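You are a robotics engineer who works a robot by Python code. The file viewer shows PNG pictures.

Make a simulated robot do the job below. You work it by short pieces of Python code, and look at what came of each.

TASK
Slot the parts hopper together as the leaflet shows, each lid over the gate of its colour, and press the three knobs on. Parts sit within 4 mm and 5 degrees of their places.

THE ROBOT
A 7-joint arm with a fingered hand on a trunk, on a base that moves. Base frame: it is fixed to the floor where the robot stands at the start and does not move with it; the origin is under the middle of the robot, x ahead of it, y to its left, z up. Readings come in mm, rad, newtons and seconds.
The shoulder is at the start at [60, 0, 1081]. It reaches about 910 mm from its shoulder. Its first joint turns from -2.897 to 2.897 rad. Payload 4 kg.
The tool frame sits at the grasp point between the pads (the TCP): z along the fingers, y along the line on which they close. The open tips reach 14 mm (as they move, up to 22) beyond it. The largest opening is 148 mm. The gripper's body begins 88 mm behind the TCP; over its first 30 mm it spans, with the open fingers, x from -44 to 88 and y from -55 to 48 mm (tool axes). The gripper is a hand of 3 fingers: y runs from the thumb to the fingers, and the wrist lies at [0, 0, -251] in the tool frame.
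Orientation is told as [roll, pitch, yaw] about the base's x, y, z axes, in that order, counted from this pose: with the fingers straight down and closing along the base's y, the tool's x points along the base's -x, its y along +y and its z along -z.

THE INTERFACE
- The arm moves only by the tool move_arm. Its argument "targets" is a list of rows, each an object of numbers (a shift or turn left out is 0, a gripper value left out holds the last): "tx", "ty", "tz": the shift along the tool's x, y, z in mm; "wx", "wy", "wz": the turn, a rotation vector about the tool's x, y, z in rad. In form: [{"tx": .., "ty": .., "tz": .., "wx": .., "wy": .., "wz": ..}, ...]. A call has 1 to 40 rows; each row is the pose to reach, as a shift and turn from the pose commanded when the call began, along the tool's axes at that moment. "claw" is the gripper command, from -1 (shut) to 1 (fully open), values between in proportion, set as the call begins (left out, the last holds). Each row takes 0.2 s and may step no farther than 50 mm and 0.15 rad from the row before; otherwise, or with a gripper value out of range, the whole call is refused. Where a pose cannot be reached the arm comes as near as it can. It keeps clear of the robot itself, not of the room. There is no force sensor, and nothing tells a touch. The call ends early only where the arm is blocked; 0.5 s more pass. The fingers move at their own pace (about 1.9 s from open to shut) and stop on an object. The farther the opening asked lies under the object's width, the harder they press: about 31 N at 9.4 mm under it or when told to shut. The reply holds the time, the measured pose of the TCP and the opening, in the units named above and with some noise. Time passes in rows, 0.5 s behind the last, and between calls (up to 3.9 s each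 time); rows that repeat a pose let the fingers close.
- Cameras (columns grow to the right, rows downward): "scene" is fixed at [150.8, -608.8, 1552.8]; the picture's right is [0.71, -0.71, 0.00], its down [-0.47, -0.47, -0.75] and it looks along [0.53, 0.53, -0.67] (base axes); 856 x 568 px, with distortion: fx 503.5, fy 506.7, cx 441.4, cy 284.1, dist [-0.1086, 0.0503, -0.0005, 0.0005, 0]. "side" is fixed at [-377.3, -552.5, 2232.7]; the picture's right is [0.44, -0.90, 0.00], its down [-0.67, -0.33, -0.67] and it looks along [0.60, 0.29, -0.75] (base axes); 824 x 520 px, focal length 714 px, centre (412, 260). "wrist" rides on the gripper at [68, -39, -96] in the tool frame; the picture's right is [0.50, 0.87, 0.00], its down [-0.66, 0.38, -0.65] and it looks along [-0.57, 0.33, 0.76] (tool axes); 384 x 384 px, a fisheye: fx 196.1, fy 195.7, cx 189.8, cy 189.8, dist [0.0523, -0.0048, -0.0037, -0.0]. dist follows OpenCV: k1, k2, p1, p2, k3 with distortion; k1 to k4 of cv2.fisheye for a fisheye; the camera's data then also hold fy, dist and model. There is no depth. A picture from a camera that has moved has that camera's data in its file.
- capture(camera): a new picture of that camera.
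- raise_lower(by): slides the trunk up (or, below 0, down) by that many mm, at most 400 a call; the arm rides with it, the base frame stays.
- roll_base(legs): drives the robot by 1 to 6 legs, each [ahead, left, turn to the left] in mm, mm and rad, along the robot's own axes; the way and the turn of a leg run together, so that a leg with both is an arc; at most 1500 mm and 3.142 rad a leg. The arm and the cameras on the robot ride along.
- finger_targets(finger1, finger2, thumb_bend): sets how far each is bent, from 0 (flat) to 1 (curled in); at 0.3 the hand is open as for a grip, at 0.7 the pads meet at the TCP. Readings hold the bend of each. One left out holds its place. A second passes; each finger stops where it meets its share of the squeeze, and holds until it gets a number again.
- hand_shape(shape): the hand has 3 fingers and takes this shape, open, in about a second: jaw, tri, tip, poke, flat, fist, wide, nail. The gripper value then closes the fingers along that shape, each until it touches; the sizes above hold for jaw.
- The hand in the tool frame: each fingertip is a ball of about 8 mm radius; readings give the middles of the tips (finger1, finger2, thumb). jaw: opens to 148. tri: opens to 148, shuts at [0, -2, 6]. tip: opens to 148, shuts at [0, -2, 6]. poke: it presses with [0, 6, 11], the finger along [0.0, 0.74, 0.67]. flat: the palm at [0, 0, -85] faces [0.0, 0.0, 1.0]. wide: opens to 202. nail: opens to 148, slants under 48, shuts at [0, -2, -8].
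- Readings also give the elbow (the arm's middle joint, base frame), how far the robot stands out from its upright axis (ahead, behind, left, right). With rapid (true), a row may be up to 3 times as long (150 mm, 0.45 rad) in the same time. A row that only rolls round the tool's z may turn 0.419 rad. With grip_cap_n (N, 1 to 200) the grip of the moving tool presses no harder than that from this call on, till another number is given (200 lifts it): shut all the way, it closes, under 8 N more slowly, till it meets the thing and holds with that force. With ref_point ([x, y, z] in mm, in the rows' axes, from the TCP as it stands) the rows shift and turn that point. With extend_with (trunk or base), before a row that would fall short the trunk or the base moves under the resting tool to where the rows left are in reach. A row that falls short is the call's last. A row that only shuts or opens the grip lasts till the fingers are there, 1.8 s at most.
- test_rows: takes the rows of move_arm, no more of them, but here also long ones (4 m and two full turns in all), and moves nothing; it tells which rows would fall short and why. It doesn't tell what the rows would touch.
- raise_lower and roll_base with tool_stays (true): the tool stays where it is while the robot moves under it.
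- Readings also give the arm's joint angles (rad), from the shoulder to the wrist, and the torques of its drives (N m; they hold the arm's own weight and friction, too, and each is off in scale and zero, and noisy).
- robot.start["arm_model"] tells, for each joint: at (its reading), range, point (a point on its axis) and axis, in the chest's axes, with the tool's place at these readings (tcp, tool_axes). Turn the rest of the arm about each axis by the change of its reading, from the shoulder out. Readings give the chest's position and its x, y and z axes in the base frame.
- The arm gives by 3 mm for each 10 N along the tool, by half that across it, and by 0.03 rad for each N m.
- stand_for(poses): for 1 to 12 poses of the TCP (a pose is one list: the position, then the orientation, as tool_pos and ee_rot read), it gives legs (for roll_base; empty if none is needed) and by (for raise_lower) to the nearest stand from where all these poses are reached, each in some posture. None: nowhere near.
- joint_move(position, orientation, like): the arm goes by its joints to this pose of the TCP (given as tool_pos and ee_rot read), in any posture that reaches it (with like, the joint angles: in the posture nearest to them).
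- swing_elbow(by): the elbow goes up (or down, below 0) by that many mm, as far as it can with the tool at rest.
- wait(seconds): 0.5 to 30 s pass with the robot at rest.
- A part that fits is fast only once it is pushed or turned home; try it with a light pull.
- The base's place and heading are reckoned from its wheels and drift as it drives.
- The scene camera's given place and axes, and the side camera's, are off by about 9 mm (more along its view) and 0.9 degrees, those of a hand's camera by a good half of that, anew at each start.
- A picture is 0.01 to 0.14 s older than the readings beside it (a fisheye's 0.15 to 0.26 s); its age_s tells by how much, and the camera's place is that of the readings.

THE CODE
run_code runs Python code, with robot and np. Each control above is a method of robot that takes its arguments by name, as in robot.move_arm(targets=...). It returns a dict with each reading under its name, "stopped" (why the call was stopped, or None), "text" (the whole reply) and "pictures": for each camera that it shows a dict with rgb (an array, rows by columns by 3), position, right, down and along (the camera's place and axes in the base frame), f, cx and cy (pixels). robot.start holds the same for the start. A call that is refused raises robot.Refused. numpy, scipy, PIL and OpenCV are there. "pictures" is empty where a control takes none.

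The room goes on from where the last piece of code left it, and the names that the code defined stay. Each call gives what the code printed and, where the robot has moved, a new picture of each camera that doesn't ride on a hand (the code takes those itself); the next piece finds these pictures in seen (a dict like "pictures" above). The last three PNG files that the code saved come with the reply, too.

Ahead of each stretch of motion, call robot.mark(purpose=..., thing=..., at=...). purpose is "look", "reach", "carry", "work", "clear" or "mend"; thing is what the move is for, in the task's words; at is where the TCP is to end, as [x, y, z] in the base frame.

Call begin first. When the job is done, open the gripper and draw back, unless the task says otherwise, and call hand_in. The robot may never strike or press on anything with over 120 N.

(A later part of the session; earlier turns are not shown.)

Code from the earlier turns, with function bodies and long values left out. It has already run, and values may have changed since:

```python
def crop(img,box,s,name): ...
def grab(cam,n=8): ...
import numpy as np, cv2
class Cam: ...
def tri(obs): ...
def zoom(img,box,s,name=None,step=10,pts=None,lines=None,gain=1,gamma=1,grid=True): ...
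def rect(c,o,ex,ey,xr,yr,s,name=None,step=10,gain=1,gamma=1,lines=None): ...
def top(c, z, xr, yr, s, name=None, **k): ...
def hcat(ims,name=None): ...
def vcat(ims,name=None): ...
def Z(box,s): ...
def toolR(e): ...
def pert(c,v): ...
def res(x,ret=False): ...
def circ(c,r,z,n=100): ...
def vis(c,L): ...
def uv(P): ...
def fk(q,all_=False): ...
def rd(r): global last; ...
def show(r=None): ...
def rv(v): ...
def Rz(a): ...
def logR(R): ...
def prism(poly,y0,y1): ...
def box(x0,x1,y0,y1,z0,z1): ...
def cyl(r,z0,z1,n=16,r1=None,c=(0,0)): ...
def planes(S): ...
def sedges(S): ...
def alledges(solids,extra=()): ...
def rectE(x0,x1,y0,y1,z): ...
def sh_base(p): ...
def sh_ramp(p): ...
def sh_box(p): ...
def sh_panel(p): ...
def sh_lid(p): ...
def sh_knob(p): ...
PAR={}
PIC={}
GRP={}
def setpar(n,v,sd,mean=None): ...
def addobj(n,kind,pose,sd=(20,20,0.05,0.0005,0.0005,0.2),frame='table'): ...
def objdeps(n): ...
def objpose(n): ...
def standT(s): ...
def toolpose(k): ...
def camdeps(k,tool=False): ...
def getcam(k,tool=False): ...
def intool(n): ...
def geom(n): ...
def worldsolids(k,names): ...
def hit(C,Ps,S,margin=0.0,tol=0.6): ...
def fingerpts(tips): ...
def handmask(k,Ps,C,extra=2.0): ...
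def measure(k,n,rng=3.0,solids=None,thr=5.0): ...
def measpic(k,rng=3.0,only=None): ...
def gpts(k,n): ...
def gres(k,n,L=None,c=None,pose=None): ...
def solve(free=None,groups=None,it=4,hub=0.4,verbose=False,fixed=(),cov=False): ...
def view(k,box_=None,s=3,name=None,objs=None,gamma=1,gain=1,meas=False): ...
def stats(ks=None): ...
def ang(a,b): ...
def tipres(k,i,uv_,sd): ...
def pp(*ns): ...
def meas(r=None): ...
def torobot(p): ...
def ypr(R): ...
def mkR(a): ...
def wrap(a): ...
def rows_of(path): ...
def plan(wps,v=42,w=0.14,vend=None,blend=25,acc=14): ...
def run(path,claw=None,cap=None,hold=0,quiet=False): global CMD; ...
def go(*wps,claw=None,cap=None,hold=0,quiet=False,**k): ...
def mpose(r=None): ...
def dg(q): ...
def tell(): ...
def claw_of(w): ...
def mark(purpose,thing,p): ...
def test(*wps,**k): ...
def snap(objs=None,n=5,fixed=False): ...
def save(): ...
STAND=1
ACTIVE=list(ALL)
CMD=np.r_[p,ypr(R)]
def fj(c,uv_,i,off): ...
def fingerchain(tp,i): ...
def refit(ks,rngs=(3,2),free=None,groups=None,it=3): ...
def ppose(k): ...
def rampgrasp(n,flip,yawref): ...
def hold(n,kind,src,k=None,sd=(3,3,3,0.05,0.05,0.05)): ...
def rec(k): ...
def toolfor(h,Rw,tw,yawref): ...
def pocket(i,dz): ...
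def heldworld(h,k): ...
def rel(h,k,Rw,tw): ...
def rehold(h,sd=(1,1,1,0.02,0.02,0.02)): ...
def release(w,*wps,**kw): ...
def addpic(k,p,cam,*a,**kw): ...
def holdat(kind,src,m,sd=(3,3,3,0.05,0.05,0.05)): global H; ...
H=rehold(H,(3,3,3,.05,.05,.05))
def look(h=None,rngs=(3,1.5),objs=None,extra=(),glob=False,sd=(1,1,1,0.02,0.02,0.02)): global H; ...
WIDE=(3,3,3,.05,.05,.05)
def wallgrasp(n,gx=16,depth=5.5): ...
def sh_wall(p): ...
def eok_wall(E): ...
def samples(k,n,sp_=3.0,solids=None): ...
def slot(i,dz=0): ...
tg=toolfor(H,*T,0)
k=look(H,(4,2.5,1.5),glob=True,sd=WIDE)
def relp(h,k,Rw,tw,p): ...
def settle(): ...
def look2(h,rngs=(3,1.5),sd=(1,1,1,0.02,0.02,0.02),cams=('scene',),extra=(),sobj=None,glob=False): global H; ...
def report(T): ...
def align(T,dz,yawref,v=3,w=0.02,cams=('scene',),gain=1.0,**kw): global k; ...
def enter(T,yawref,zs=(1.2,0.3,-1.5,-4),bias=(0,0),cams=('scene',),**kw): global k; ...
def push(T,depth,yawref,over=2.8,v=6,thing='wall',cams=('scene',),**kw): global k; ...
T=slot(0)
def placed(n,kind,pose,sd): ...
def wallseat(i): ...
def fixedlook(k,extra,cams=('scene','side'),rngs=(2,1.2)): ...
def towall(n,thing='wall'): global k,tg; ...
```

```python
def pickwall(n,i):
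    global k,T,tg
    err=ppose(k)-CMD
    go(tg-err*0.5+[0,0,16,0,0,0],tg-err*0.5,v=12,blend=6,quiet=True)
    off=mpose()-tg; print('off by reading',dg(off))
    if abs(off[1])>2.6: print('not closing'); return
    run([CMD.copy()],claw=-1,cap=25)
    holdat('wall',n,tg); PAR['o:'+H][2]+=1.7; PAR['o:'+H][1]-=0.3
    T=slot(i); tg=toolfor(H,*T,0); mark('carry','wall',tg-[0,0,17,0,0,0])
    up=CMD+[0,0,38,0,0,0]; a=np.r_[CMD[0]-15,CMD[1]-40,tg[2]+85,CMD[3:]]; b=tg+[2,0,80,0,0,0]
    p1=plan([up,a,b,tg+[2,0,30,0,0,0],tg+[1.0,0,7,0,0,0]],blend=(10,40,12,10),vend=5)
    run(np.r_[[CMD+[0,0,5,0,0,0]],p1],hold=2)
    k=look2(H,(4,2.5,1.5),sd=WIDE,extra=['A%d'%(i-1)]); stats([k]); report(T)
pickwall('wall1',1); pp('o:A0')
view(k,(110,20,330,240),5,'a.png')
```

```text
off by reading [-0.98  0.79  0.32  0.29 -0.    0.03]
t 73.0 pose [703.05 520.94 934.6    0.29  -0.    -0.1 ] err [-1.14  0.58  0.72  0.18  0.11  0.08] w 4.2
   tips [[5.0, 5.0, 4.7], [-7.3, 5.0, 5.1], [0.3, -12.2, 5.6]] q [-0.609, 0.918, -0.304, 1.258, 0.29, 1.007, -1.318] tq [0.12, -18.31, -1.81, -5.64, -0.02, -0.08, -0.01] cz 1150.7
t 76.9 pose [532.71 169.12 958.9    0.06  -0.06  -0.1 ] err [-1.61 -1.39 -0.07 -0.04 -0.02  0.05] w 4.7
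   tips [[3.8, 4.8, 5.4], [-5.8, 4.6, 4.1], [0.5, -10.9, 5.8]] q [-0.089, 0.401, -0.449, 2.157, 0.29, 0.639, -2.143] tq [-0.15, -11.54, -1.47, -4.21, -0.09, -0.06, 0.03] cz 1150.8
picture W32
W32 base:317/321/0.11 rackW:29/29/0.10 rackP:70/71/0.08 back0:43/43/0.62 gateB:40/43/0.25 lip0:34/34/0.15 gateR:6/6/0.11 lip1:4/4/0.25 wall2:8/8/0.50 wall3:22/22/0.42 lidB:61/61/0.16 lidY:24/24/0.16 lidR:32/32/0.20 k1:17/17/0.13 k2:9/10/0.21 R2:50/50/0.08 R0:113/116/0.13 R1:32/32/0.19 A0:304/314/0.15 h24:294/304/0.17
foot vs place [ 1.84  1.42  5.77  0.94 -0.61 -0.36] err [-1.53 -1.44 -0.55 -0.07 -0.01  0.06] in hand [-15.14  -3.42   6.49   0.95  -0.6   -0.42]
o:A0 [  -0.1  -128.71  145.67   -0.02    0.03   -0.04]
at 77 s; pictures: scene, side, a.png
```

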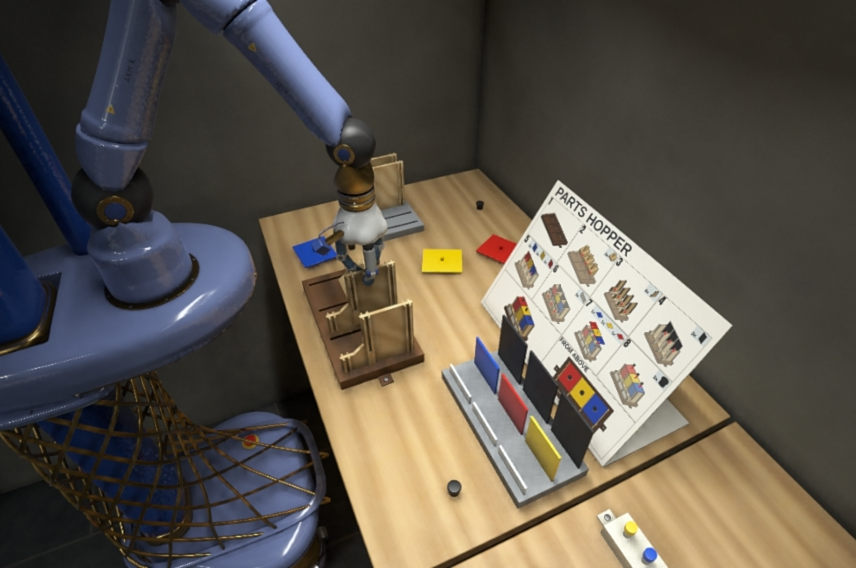

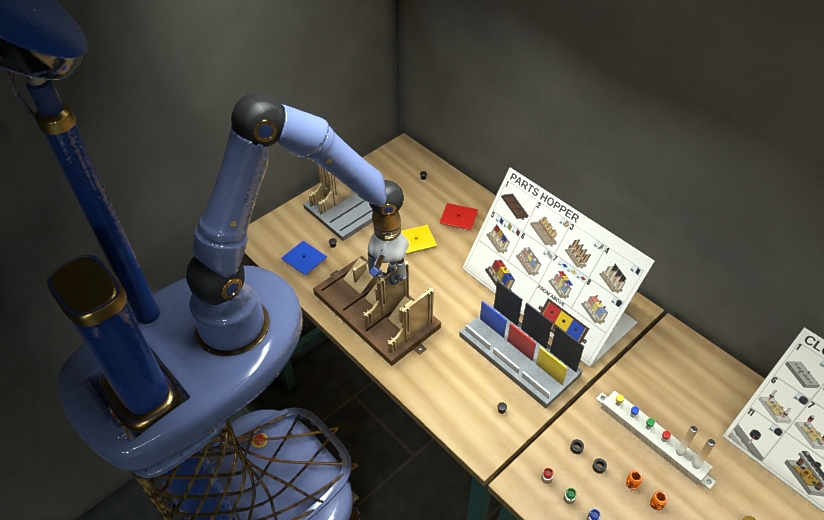

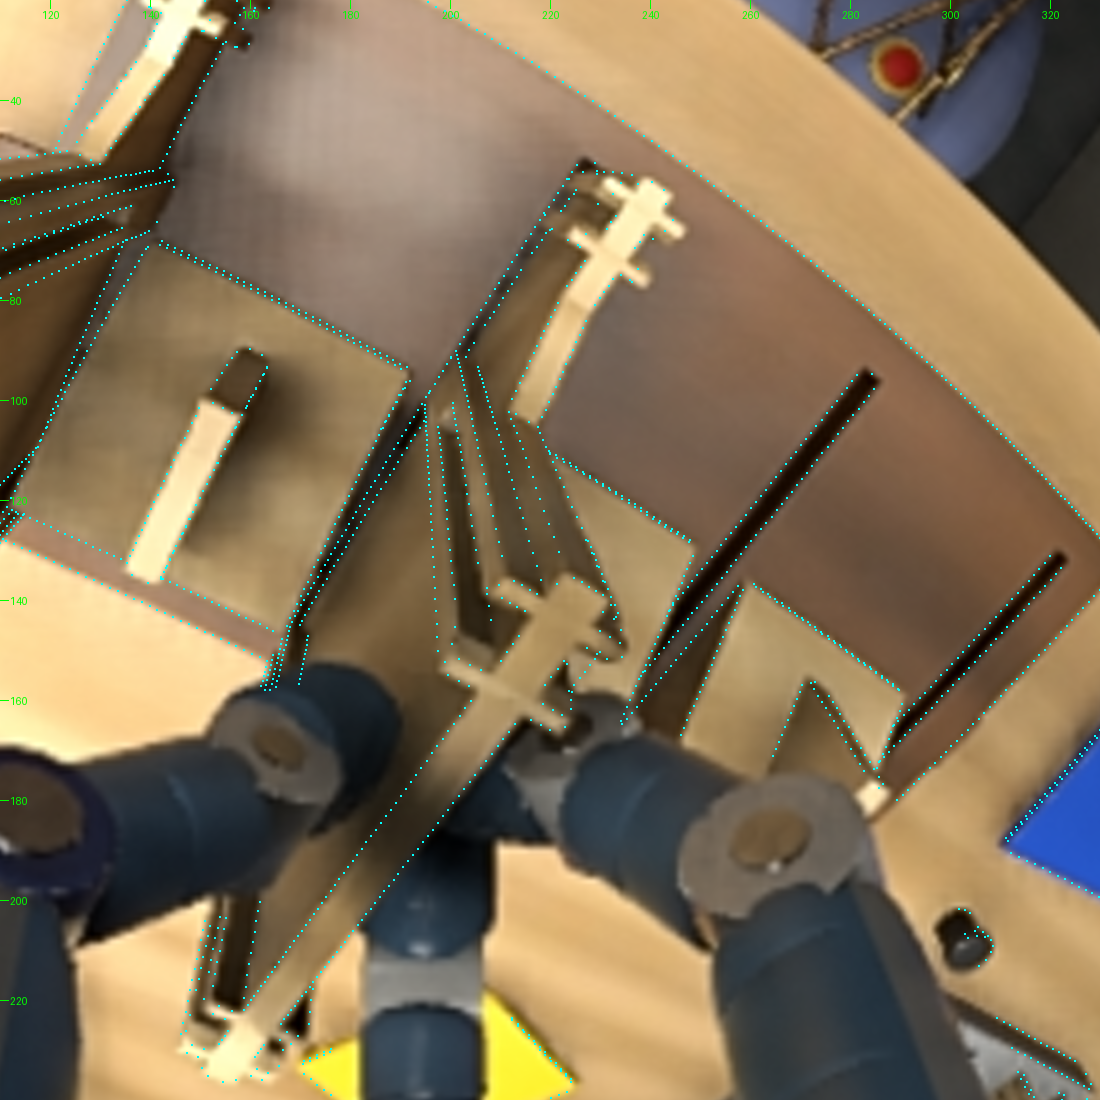

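```python
def insertwall():
    e=align(T,2.0,0)
    if np.abs(e[:2]).max()>1.1 or abs(e[5])>0.5: e=align(T,1.5,0)
    if np.abs(e[:2]).max()>1.1 or abs(e[5])>0.5: return e
    e=enter(T,0,zs=(1.3,0.4,-1.2,-3.2))
    if e[2]<-2.2: e=push(T,17,0,over=3)
    return e
e=insertwall()
view(k,(110,20,330,240),5,'a.png')
```

```text
picture W33
foot vs place [ 1.28  1.59  2.03  0.28 -0.35  0.12] err [-1.02 -0.41 -0.61  0.1  -0.33  0.17] in hand [-15.2   -3.51   6.66   1.06  -0.64  -0.42]
picture W34
foot vs place [-0.15  1.08  1.72  0.09  0.28  0.12] err [-0.52  0.52 -0.49  0.14 -0.02  0.3 ] in hand [-15.2   -3.53   6.69   1.1   -0.67  -0.42]
picture W35
tq [0.13, -11.66, -1.53, -4.11, -0.06, -0.07, -0.01]
foot vs place [ 0.58 -0.47 -3.97  0.15 -0.25 -0.11] err [-0.49 -0.31 -1.06  0.05 -0.16 -0.07] in hand [-15.23  -3.63   6.51   1.34  -0.78  -0.17]
picture W36
tq [-0.03, -9.71, -1.14, -2.54, -0.05, -0.1, 0.0]
foot vs place [  0.54  -0.32 -17.71  -0.02   0.06  -0.26] err [ 0.12  0.14  1.8   0.01 -0.22 -0.07] in hand [-15.11  -3.52   7.02   1.22  -0.4   -0.32]
at 81 s; pictures: scene, side, a.png
```

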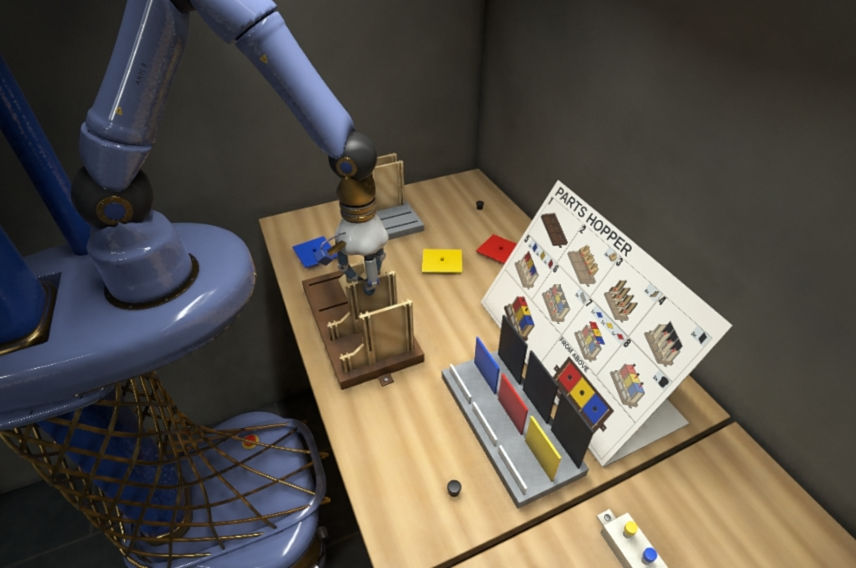

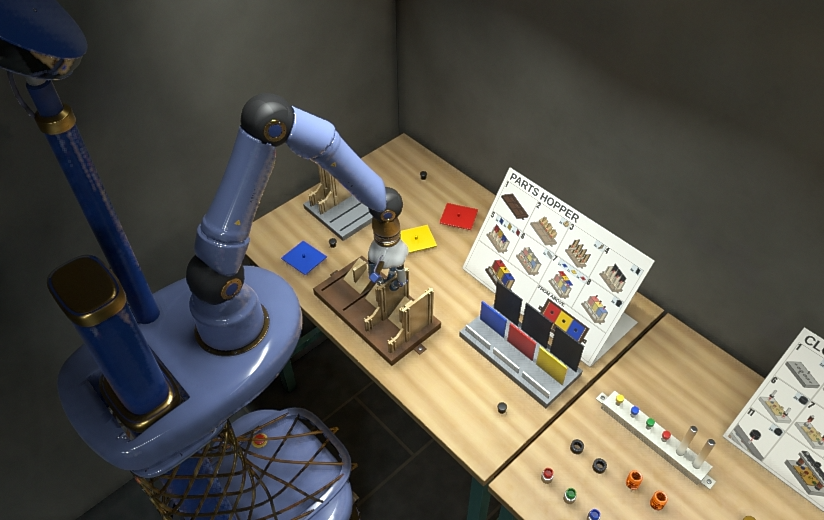

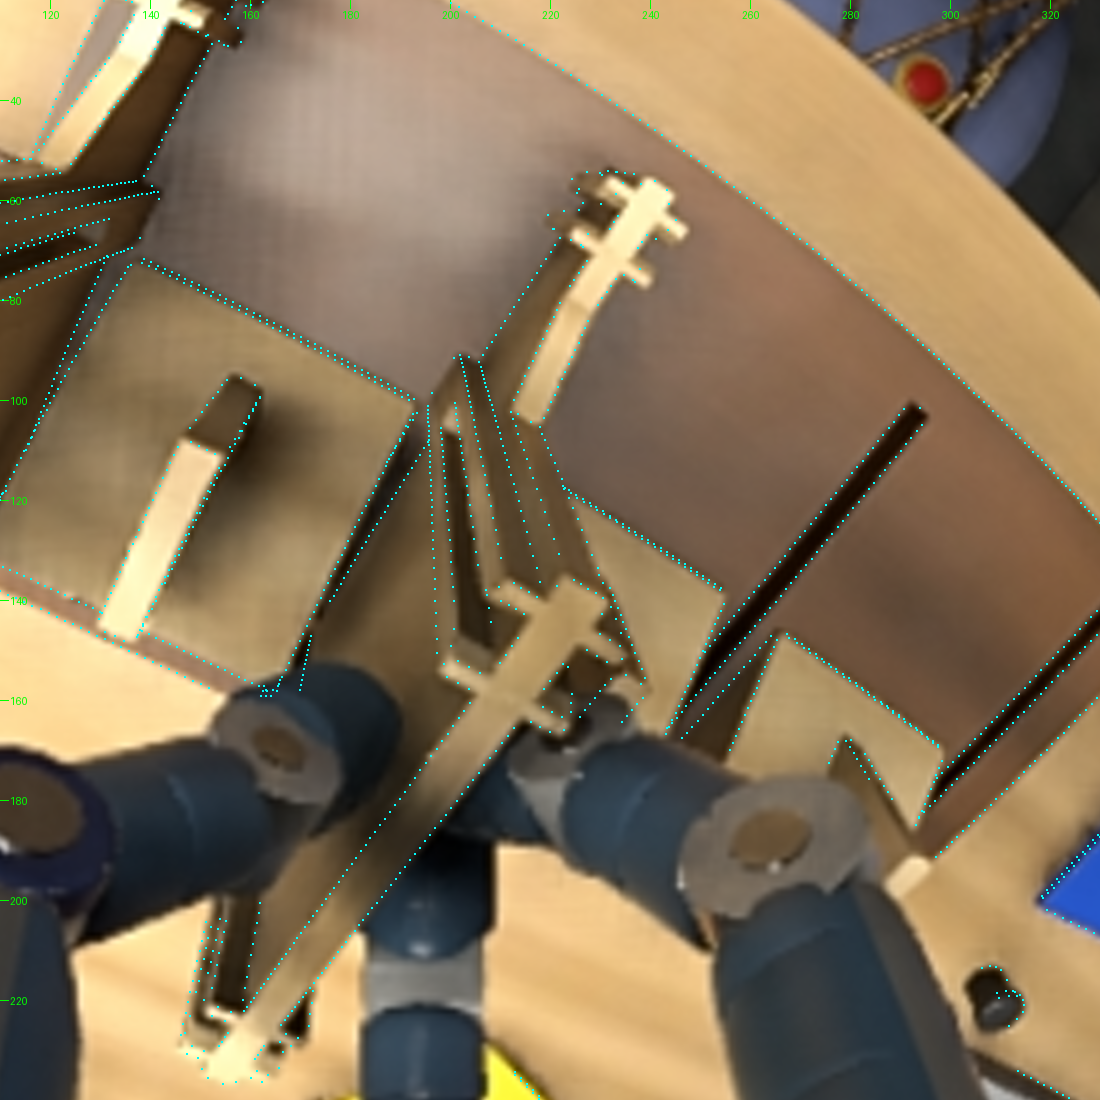

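```python
wallseat(1)
towall('wall2'); fixedlook(k,['A1']); pp('o:A1','o:wall2')
view(k,(130,40,330,240),5,'a.png'); save()
```

```text
t 85.8 pose [703.27 564.21 959.9   -0.06  -0.23  -0.21] err [-0.78  0.09 -2.57 -0.06 -0.23 -0.19] w 25.8
   tips [[18.3, 10.0, 6.0], [-17.5, 11.0, 6.6], [0.1, -22.5, 6.3]] q [-0.672, 0.942, -0.323, 1.122, 0.288, 1.117, -1.229] tq [0.14, -19.23, -1.86, -5.43, -0.04, -0.09, -0.06] cz 1150.3
picture W37
target [704.02 564.2  934.43   0.     0.    -0.12] at [702.72 564.15 960.36  -0.09  -0.14  -0.12] err [-1.33  0.03 -2.11 -0.09 -0.14 -0.09]
W37 rackW:117/118/0.07 wall2:236/243/0.16 wall3:214/238/0.20 lidY:67/67/0.17 lidR:44/44/0.25
o:A1 [  0.63 -43.63 146.12   0.26  -0.04  -0.05]
o:wall2 [  0.19  21.72 143.99  -0.09   0.03  -0.1 ]
at 86 s; pictures: scene, side, a.png
```

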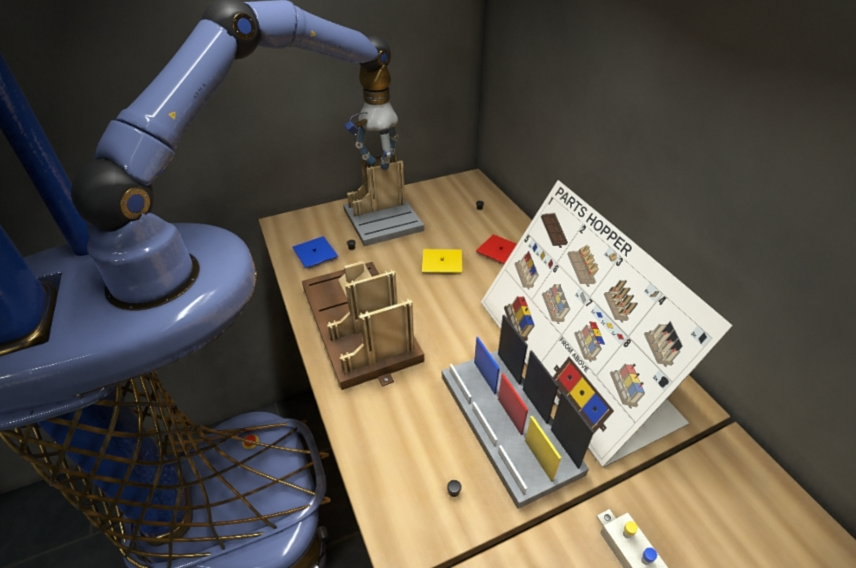

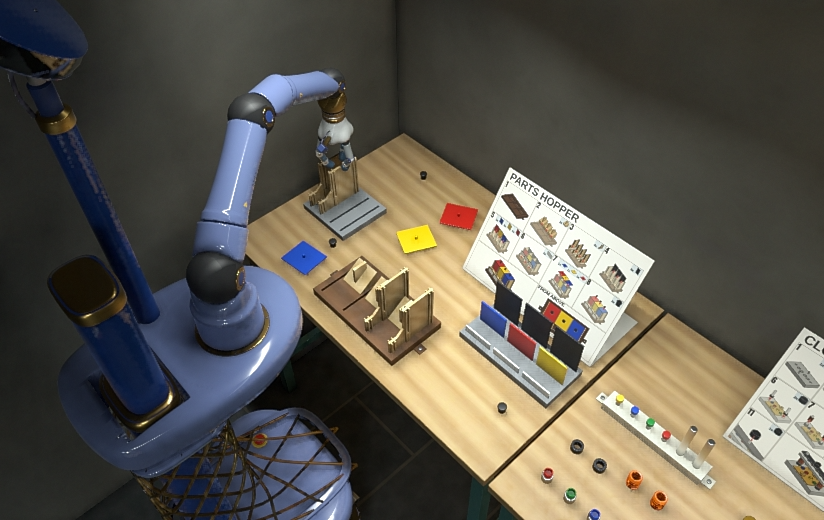

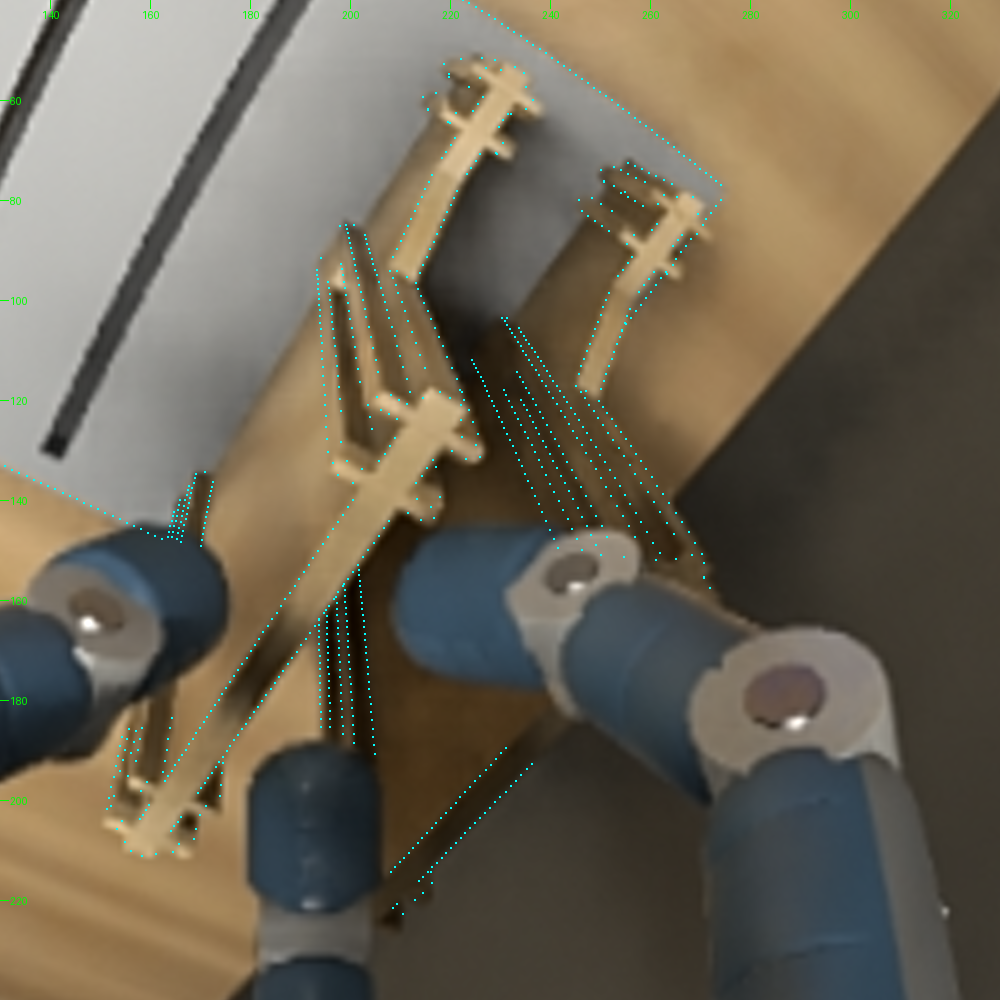

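```python
def pickwall(n,i):
    global k,T,tg
    err=ppose(k)-CMD
    go(tg-err*0.5+[0,0,16,0,0,0],tg-err*0.5,v=12,blend=6,quiet=True)
    off=mpose()-tg; print('off by reading',dg(off))
    if abs(off[1])>2.6: print('not closing'); return
    run([CMD.copy()],claw=-1,cap=25)
    holdat('wall',n,tg); PAR['o:'+H][1:5]+=[-0.1,1.5,np.radians(0.9),np.radians(-0.6)]
    T=slot(i); tg=toolfor(H,*T,0); mark('carry','wall',tg-[0,0,17,0,0,0])
    up=CMD+[0,0,38,0,0,0]; a=np.r_[CMD[0]-25,CMD[1]-50,tg[2]+(85 if i<3 else 50),CMD[3:]]; b=tg+[2,0,80 if i<3 else 55,0,0,0]
    p1=plan([up,a,b,tg+[2,0,30,0,0,0],tg+[1.0,0.5,7,0,0,0]],blend=(10,40,12,10),vend=5)
    run(np.r_[[CMD+[0,0,5,0,0,0]],p1],hold=2)
    k=look2(H,(4,2.5,1.5),sd=WIDE,extra=['A%d'%(i-1)]); stats([k]); report(T)
pickwall('wall2',2); pp('o:A1')
view(k,(110,20,330,240),5,'a.png')
```

```text
off by reading [ 1.03  1.22 -0.43 -0.06 -0.23 -0.09]
t 88.1 pose [704.83 565.44 934.1    0.06  -0.23  -0.21] err [ 0.15  1.26 -1.39  0.01 -0.3  -0.14] w 6.3
   tips [[10.5, 6.5, 5.3], [-5.7, 5.1, 5.8], [0.2, -14.2, 5.7]] q [-0.665, 0.981, -0.309, 1.131, 0.291, 1.066, -1.232] tq [0.24, -18.95, -1.84, -5.53, -0.03, -0.05, -0.02] cz 1150.3
t 91.7 pose [535.92 255.96 957.5   -0.63   0.63  -0.09] err [ 1.46 -0.77 -1.49  0.19  0.06  0.05] w 6.6
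   tips [[5.7, 4.6, 4.3], [-4.3, 4.1, 3.7], [-0.2, -10.8, 5.6]] q [-0.363, 0.38, -0.475, 2.203, 0.276, 0.625, -1.89] tq [-0.05, -10.95, -1.42, -3.94, -0.09, -0.02, 0.01] cz 1150.5
picture W38
W38 base:261/265/0.14 rackW:44/44/0.06 rackP:32/32/0.10 back0:10/10/0.32 gateB:8/8/0.14 lidB:78/78/0.18 lidY:30/30/0.06 lidR:23/23/0.47 R2:33/34/0.16 R0:63/64/0.11 R1:117/117/0.23 A0:192/198/0.14 A1:307/320/0.14 h30:309/319/0.15
foot vs place [0.55 0.15 6.   0.35 0.3  1.36] err [ 0.59 -0.38 -1.52  0.21  0.01  0.06] in hand [-16.32  -4.6    7.51   0.99  -0.34   1.3 ]
o:A1 [  0.85 -43.01 145.78  -0.03   0.09   0.  ]
at 92 s; pictures: scene, side, a.png
```

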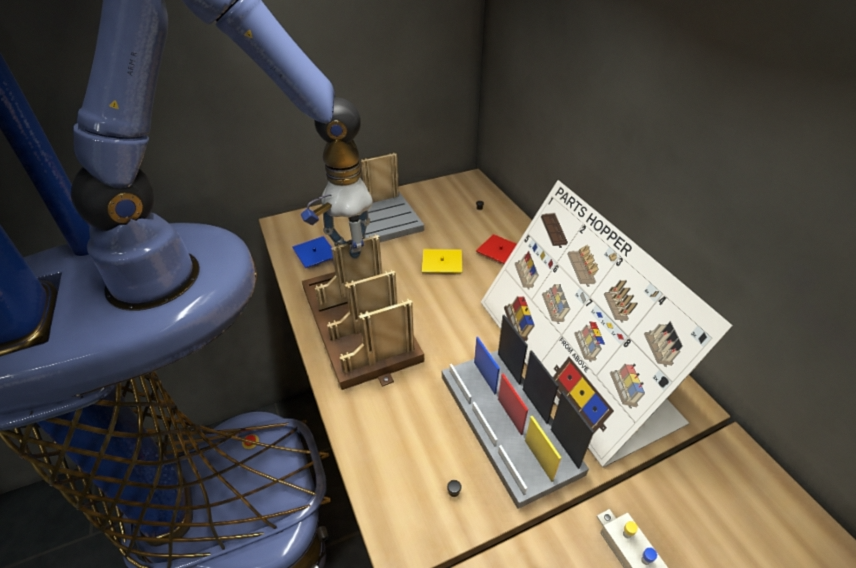

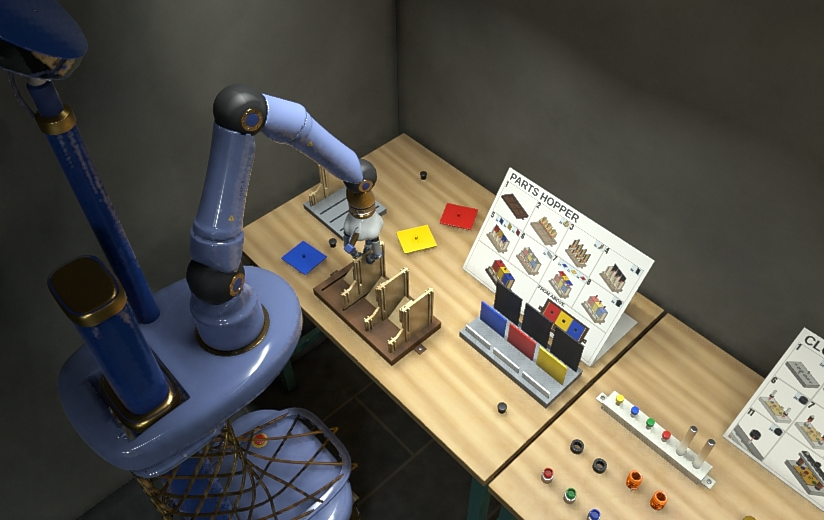

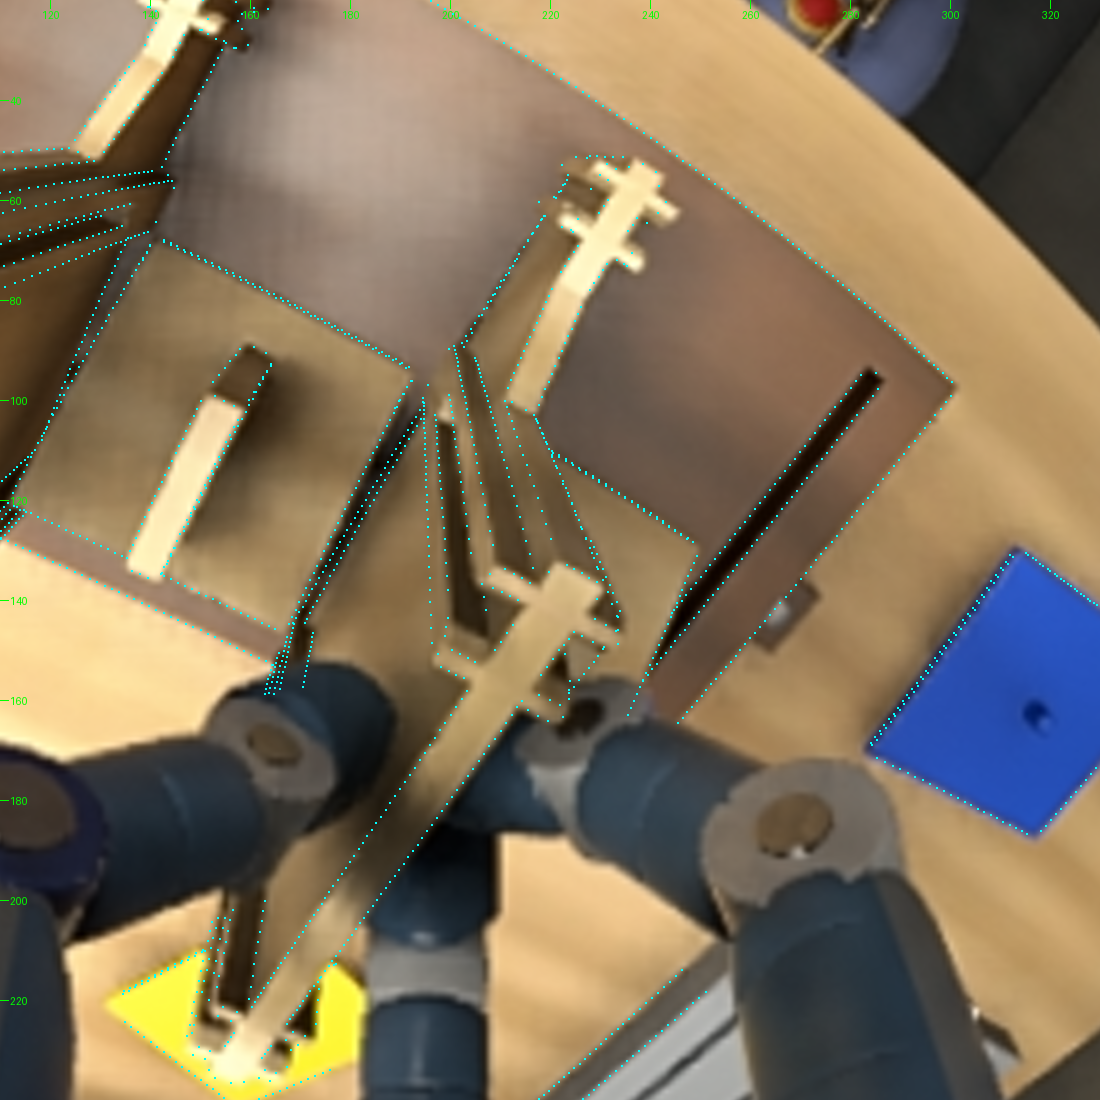

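```python
e=insertwall()
view(k,(110,20,330,240),5,'a.png')
```

```text
picture W39
foot vs place [-0.25  0.28  2.81 -0.21 -0.09 -0.13] err [ 0.21  0.4  -0.91 -0.11 -0.03 -0.13] in hand [-16.4   -4.68   7.7    1.09  -0.4    1.36]
picture W40
tq [0.1, -11.05, -1.35, -4.04, -0.09, -0.02, -0.02]
foot vs place [ 0.51 -0.7  -3.43 -0.28 -0.07 -0.1 ] err [ 0.52  0.29 -0.99 -0.31 -0.11 -0.23] in hand [-16.35  -4.62   7.56   1.01  -0.38   1.35]
picture W41
tq [0.05, -8.09, -1.01, -1.39, -0.12, 0.38, 0.0]
foot vs place [  0.22  -0.41 -17.58  -0.53   0.1   -0.11] err [ 0.46  1.04  1.91 -0.35 -0.18 -0.24] in hand [-16.15  -4.5    8.09   0.8   -0.15   1.35]
at 96 s; pictures: scene, side, a.png
```

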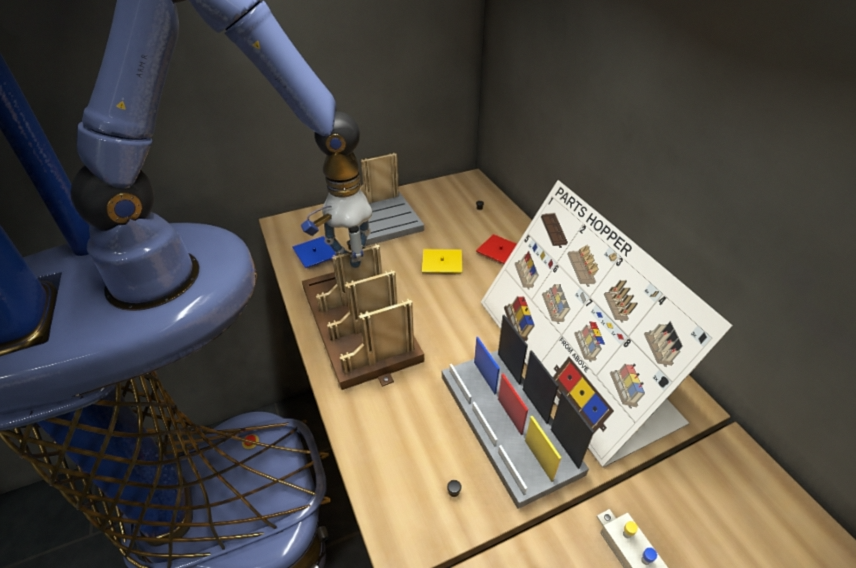

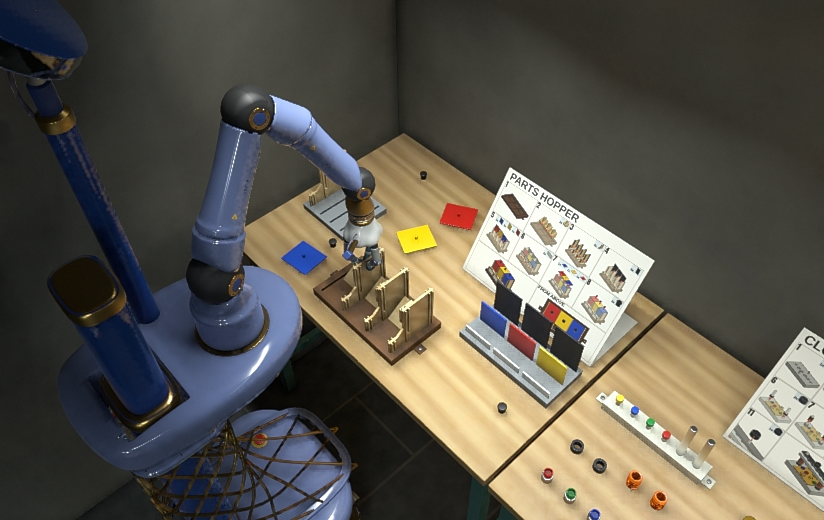

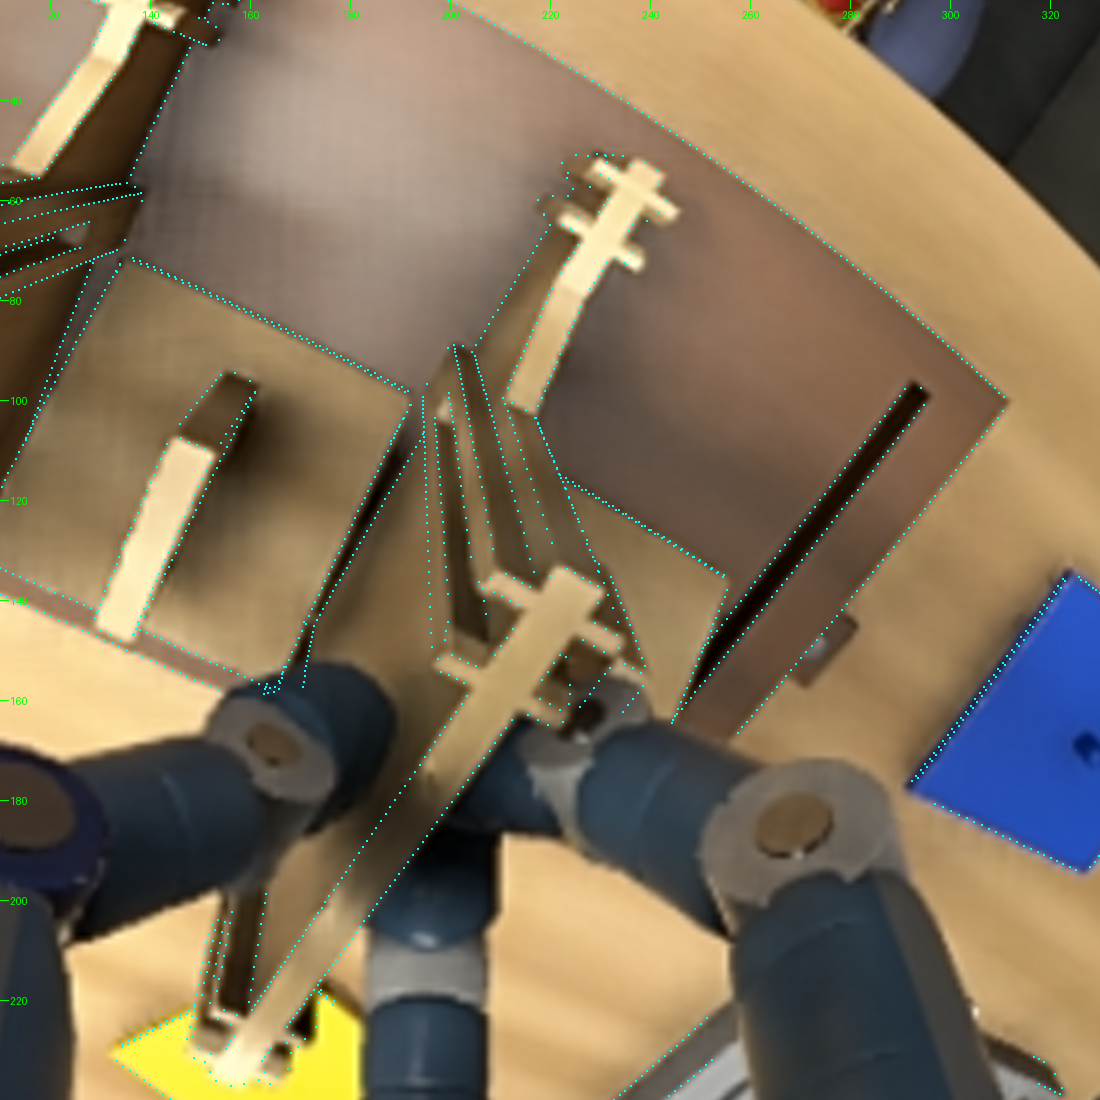

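```python
wallseat(2)
tg=wallgrasp('wall3'); test(CMD+[0,0,42,0,0,0],tg+[0,0,52,0,0,0],tg,tg+[0,0,45,0,0,0])
towall('wall3'); fixedlook(k,['A2']); pp('o:A2','o:wall3')
view(k,(130,40,330,240),5,'a.png'); save()
```

```text
14 rows: every row is in reach
fingertips at the last pose, as now bent (base frame): [[870.0, 326.0, 975.0], [879.0, 323.0, 975.0], [870.0, 310.0, 974.0]]
t 99.7 pose [700.78 607.85 962.2   -0.17   0.17   0.3 ] err [-3.45 -0.45 -0.22 -0.17  0.17  0.16] w 27.2
   tips [[17.9, 11.8, 6.3], [-19.2, 11.5, 5.9], [-0.3, -22.8, 5.9]] q [-0.733, 1.03, -0.368, 0.956, 0.335, 1.21, -1.176] tq [-0.04, -20.03, -1.8, -5.49, -0.07, -0.08, 0.0] cz 1151.6
picture W42
target [704.08 608.27 934.37   0.     0.    -0.11] at [701.14 607.1  962.93  -0.2    0.23   0.39] err [-3.1  -1.2   0.51 -0.2   0.23  0.25]
W42 rackW:117/119/0.10 wall3:219/226/0.15 lidY:44/44/0.18 lidR:28/28/0.27
o:A2 [  0.48  42.53 146.03   0.24  -0.03  -0.03]
o:wall3 [  0.23  65.78 143.89  -0.13   0.06  -0.09]
at 100 s; pictures: scene, side, a.png
```

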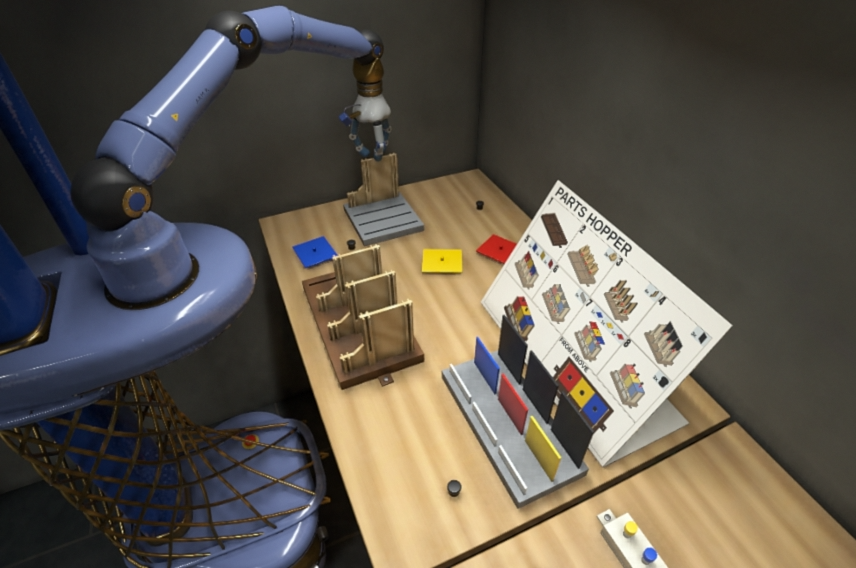

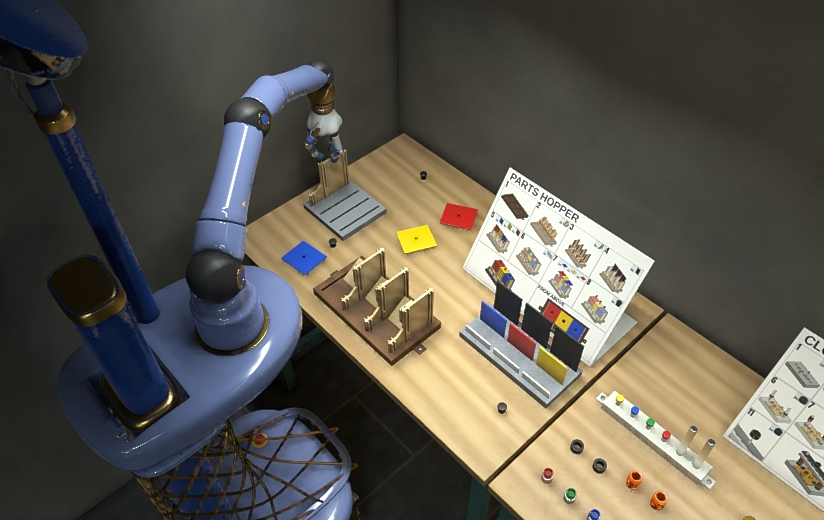

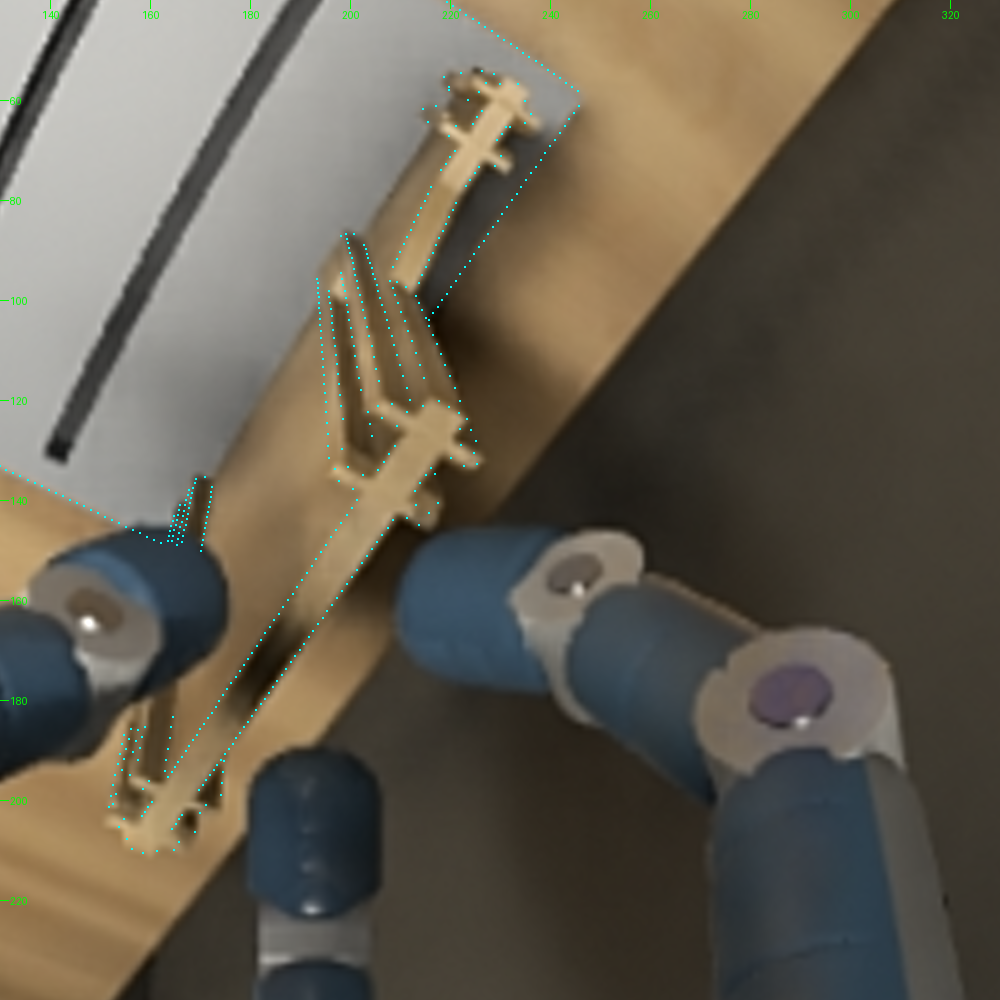

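```python
pickwall('wall3',3); pp('o:A2')
view(k,(110,20,330,240),5,'a.png')
```

```text
off by reading [ 0.02  0.41 -0.77  0.29  0.06 -0.16]
t 102.0 pose [704.1  608.68 933.7    0.29  -0.06  -0.27] err [-1.52 -0.19 -0.42  0.19  0.06 -0.03] w 7.6
   tips [[12.1, 5.7, 6.4], [-6.8, 5.1, 7.1], [0.0, -14.2, 5.7]] q [-0.723, 1.07, -0.353, 0.965, 0.344, 1.152, -1.175] tq [0.14, -19.58, -1.87, -5.63, -0.02, 0.04, -0.02] cz 1151.6
t 105.2 pose [534.19 342.86 957.6   -0.92   0.52  -0.09] err [-0.48  0.09 -1.45 -0.14 -0.03  0.05] w 6.8
   tips [[6.5, 4.3, 3.8], [-3.7, 3.9, 5.0], [0.3, -12.4, 4.5]] q [-0.581, 0.384, -0.449, 2.189, 0.253, 0.63, -1.623] tq [-0.07, -11.11, -1.52, -4.14, -0.08, -0.03, 0.02] cz 1151.2
picture W43
W43 base:162/162/0.18 rackW:21/21/0.09 lidB:101/101/0.18 lidY:13/13/0.14 k2:29/31/0.30 R2:116/117/0.17 R1:62/63/0.12 A1:206/211/0.16 A2:311/321/0.15 h35:296/312/0.16
foot vs place [ 0.06 -1.13  6.25 -0.36 -0.03  1.04] err [-0.4  -0.1  -1.65 -0.18  0.   -0.03] in hand [-16.62  -4.51   7.87   0.62  -0.62   1.07]
o:A2 [  0.64  42.9  145.97  -0.02   0.09  -0.06]
at 105 s; pictures: scene, side, a.png
```

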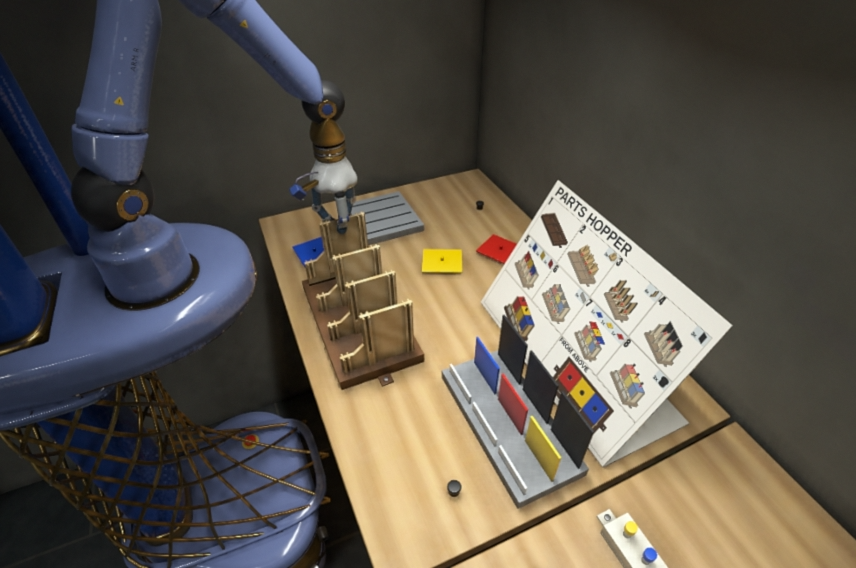

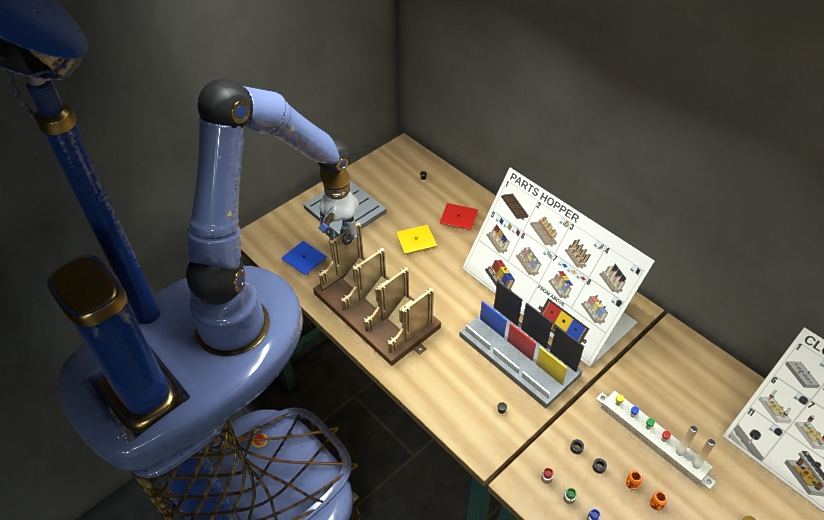

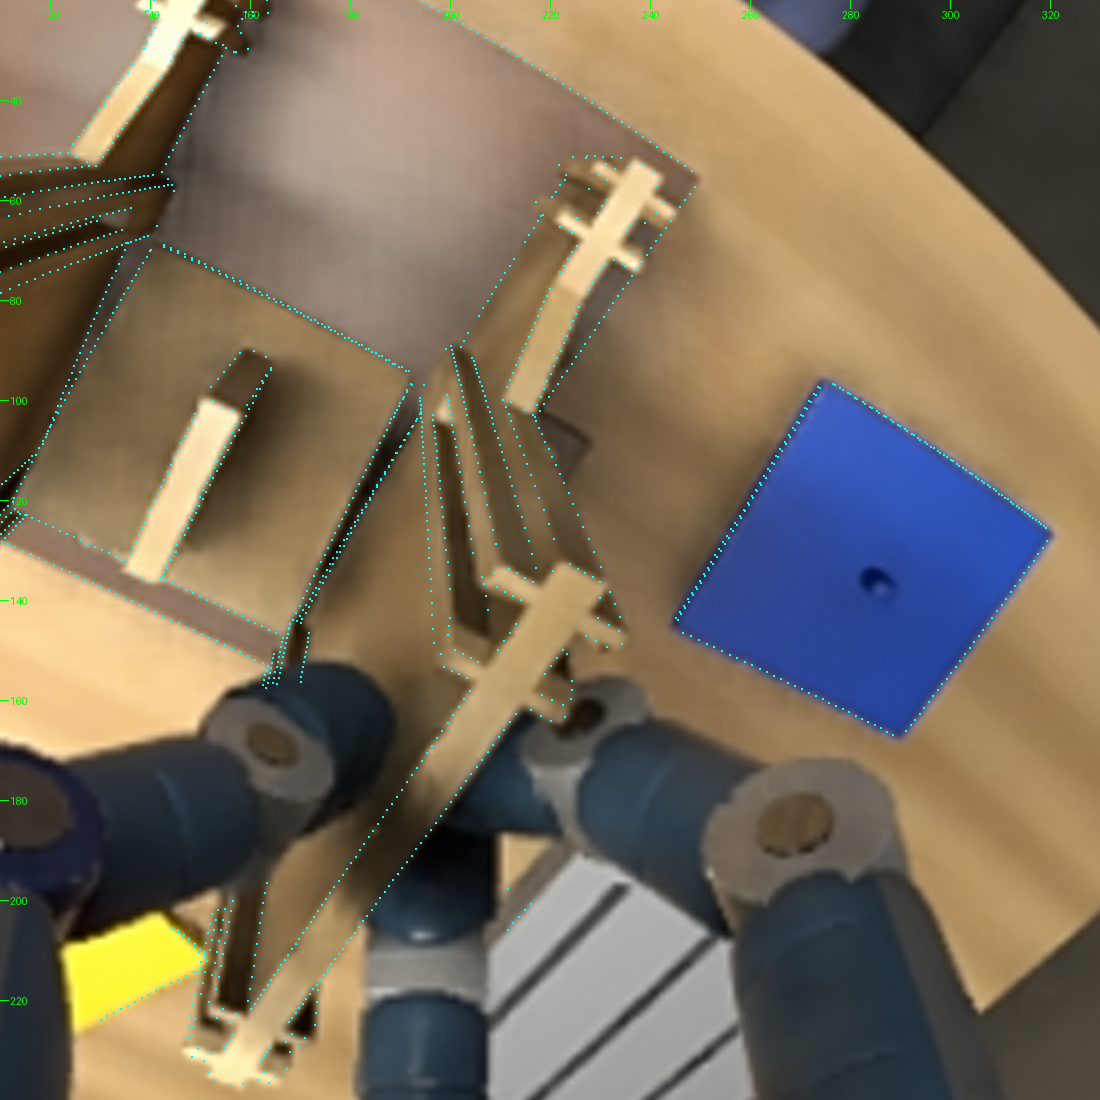

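```python
e=insertwall()
view(k,(110,20,330,240),5,'a.png'); save()
```

```text
picture W44
foot vs place [-0.94  1.1   2.68  0.18  0.19  0.17] err [-0.91  0.67 -1.07 -0.05  0.23  0.12] in hand [-16.63  -4.55   7.9    0.67  -0.67   1.1 ]
picture W45
foot vs place [ 0.75 -0.16  1.73  0.02 -0.3  -0.32] err [-0.81  0.39 -0.8  -0.05 -0.02 -0.2 ] in hand [-16.65  -4.56   7.94   0.69  -0.7    1.09]
picture W46
tq [0.15, -10.8, -1.15, -4.16, 0.0, -0.05, -0.02]
foot vs place [ 0.5  -0.64 -3.62 -0.09  0.04  0.11] err [-0.34 -0.06 -1.06 -0.04 -0.3  -0.  ] in hand [-16.49  -4.47   7.87   0.58  -0.39   1.  ]
picture W47
tq [0.05, -8.78, -0.99, -2.67, -0.07, -0.22, 0.01]
foot vs place [  0.54  -0.53 -17.58  -0.08   0.06   0.11] err [-0.17 -0.04  1.95 -0.05 -0.39 -0.08] in hand [-16.56  -4.43   8.36   0.61  -0.29   1.08]
at 110 s; pictures: scene, side, a.png
```

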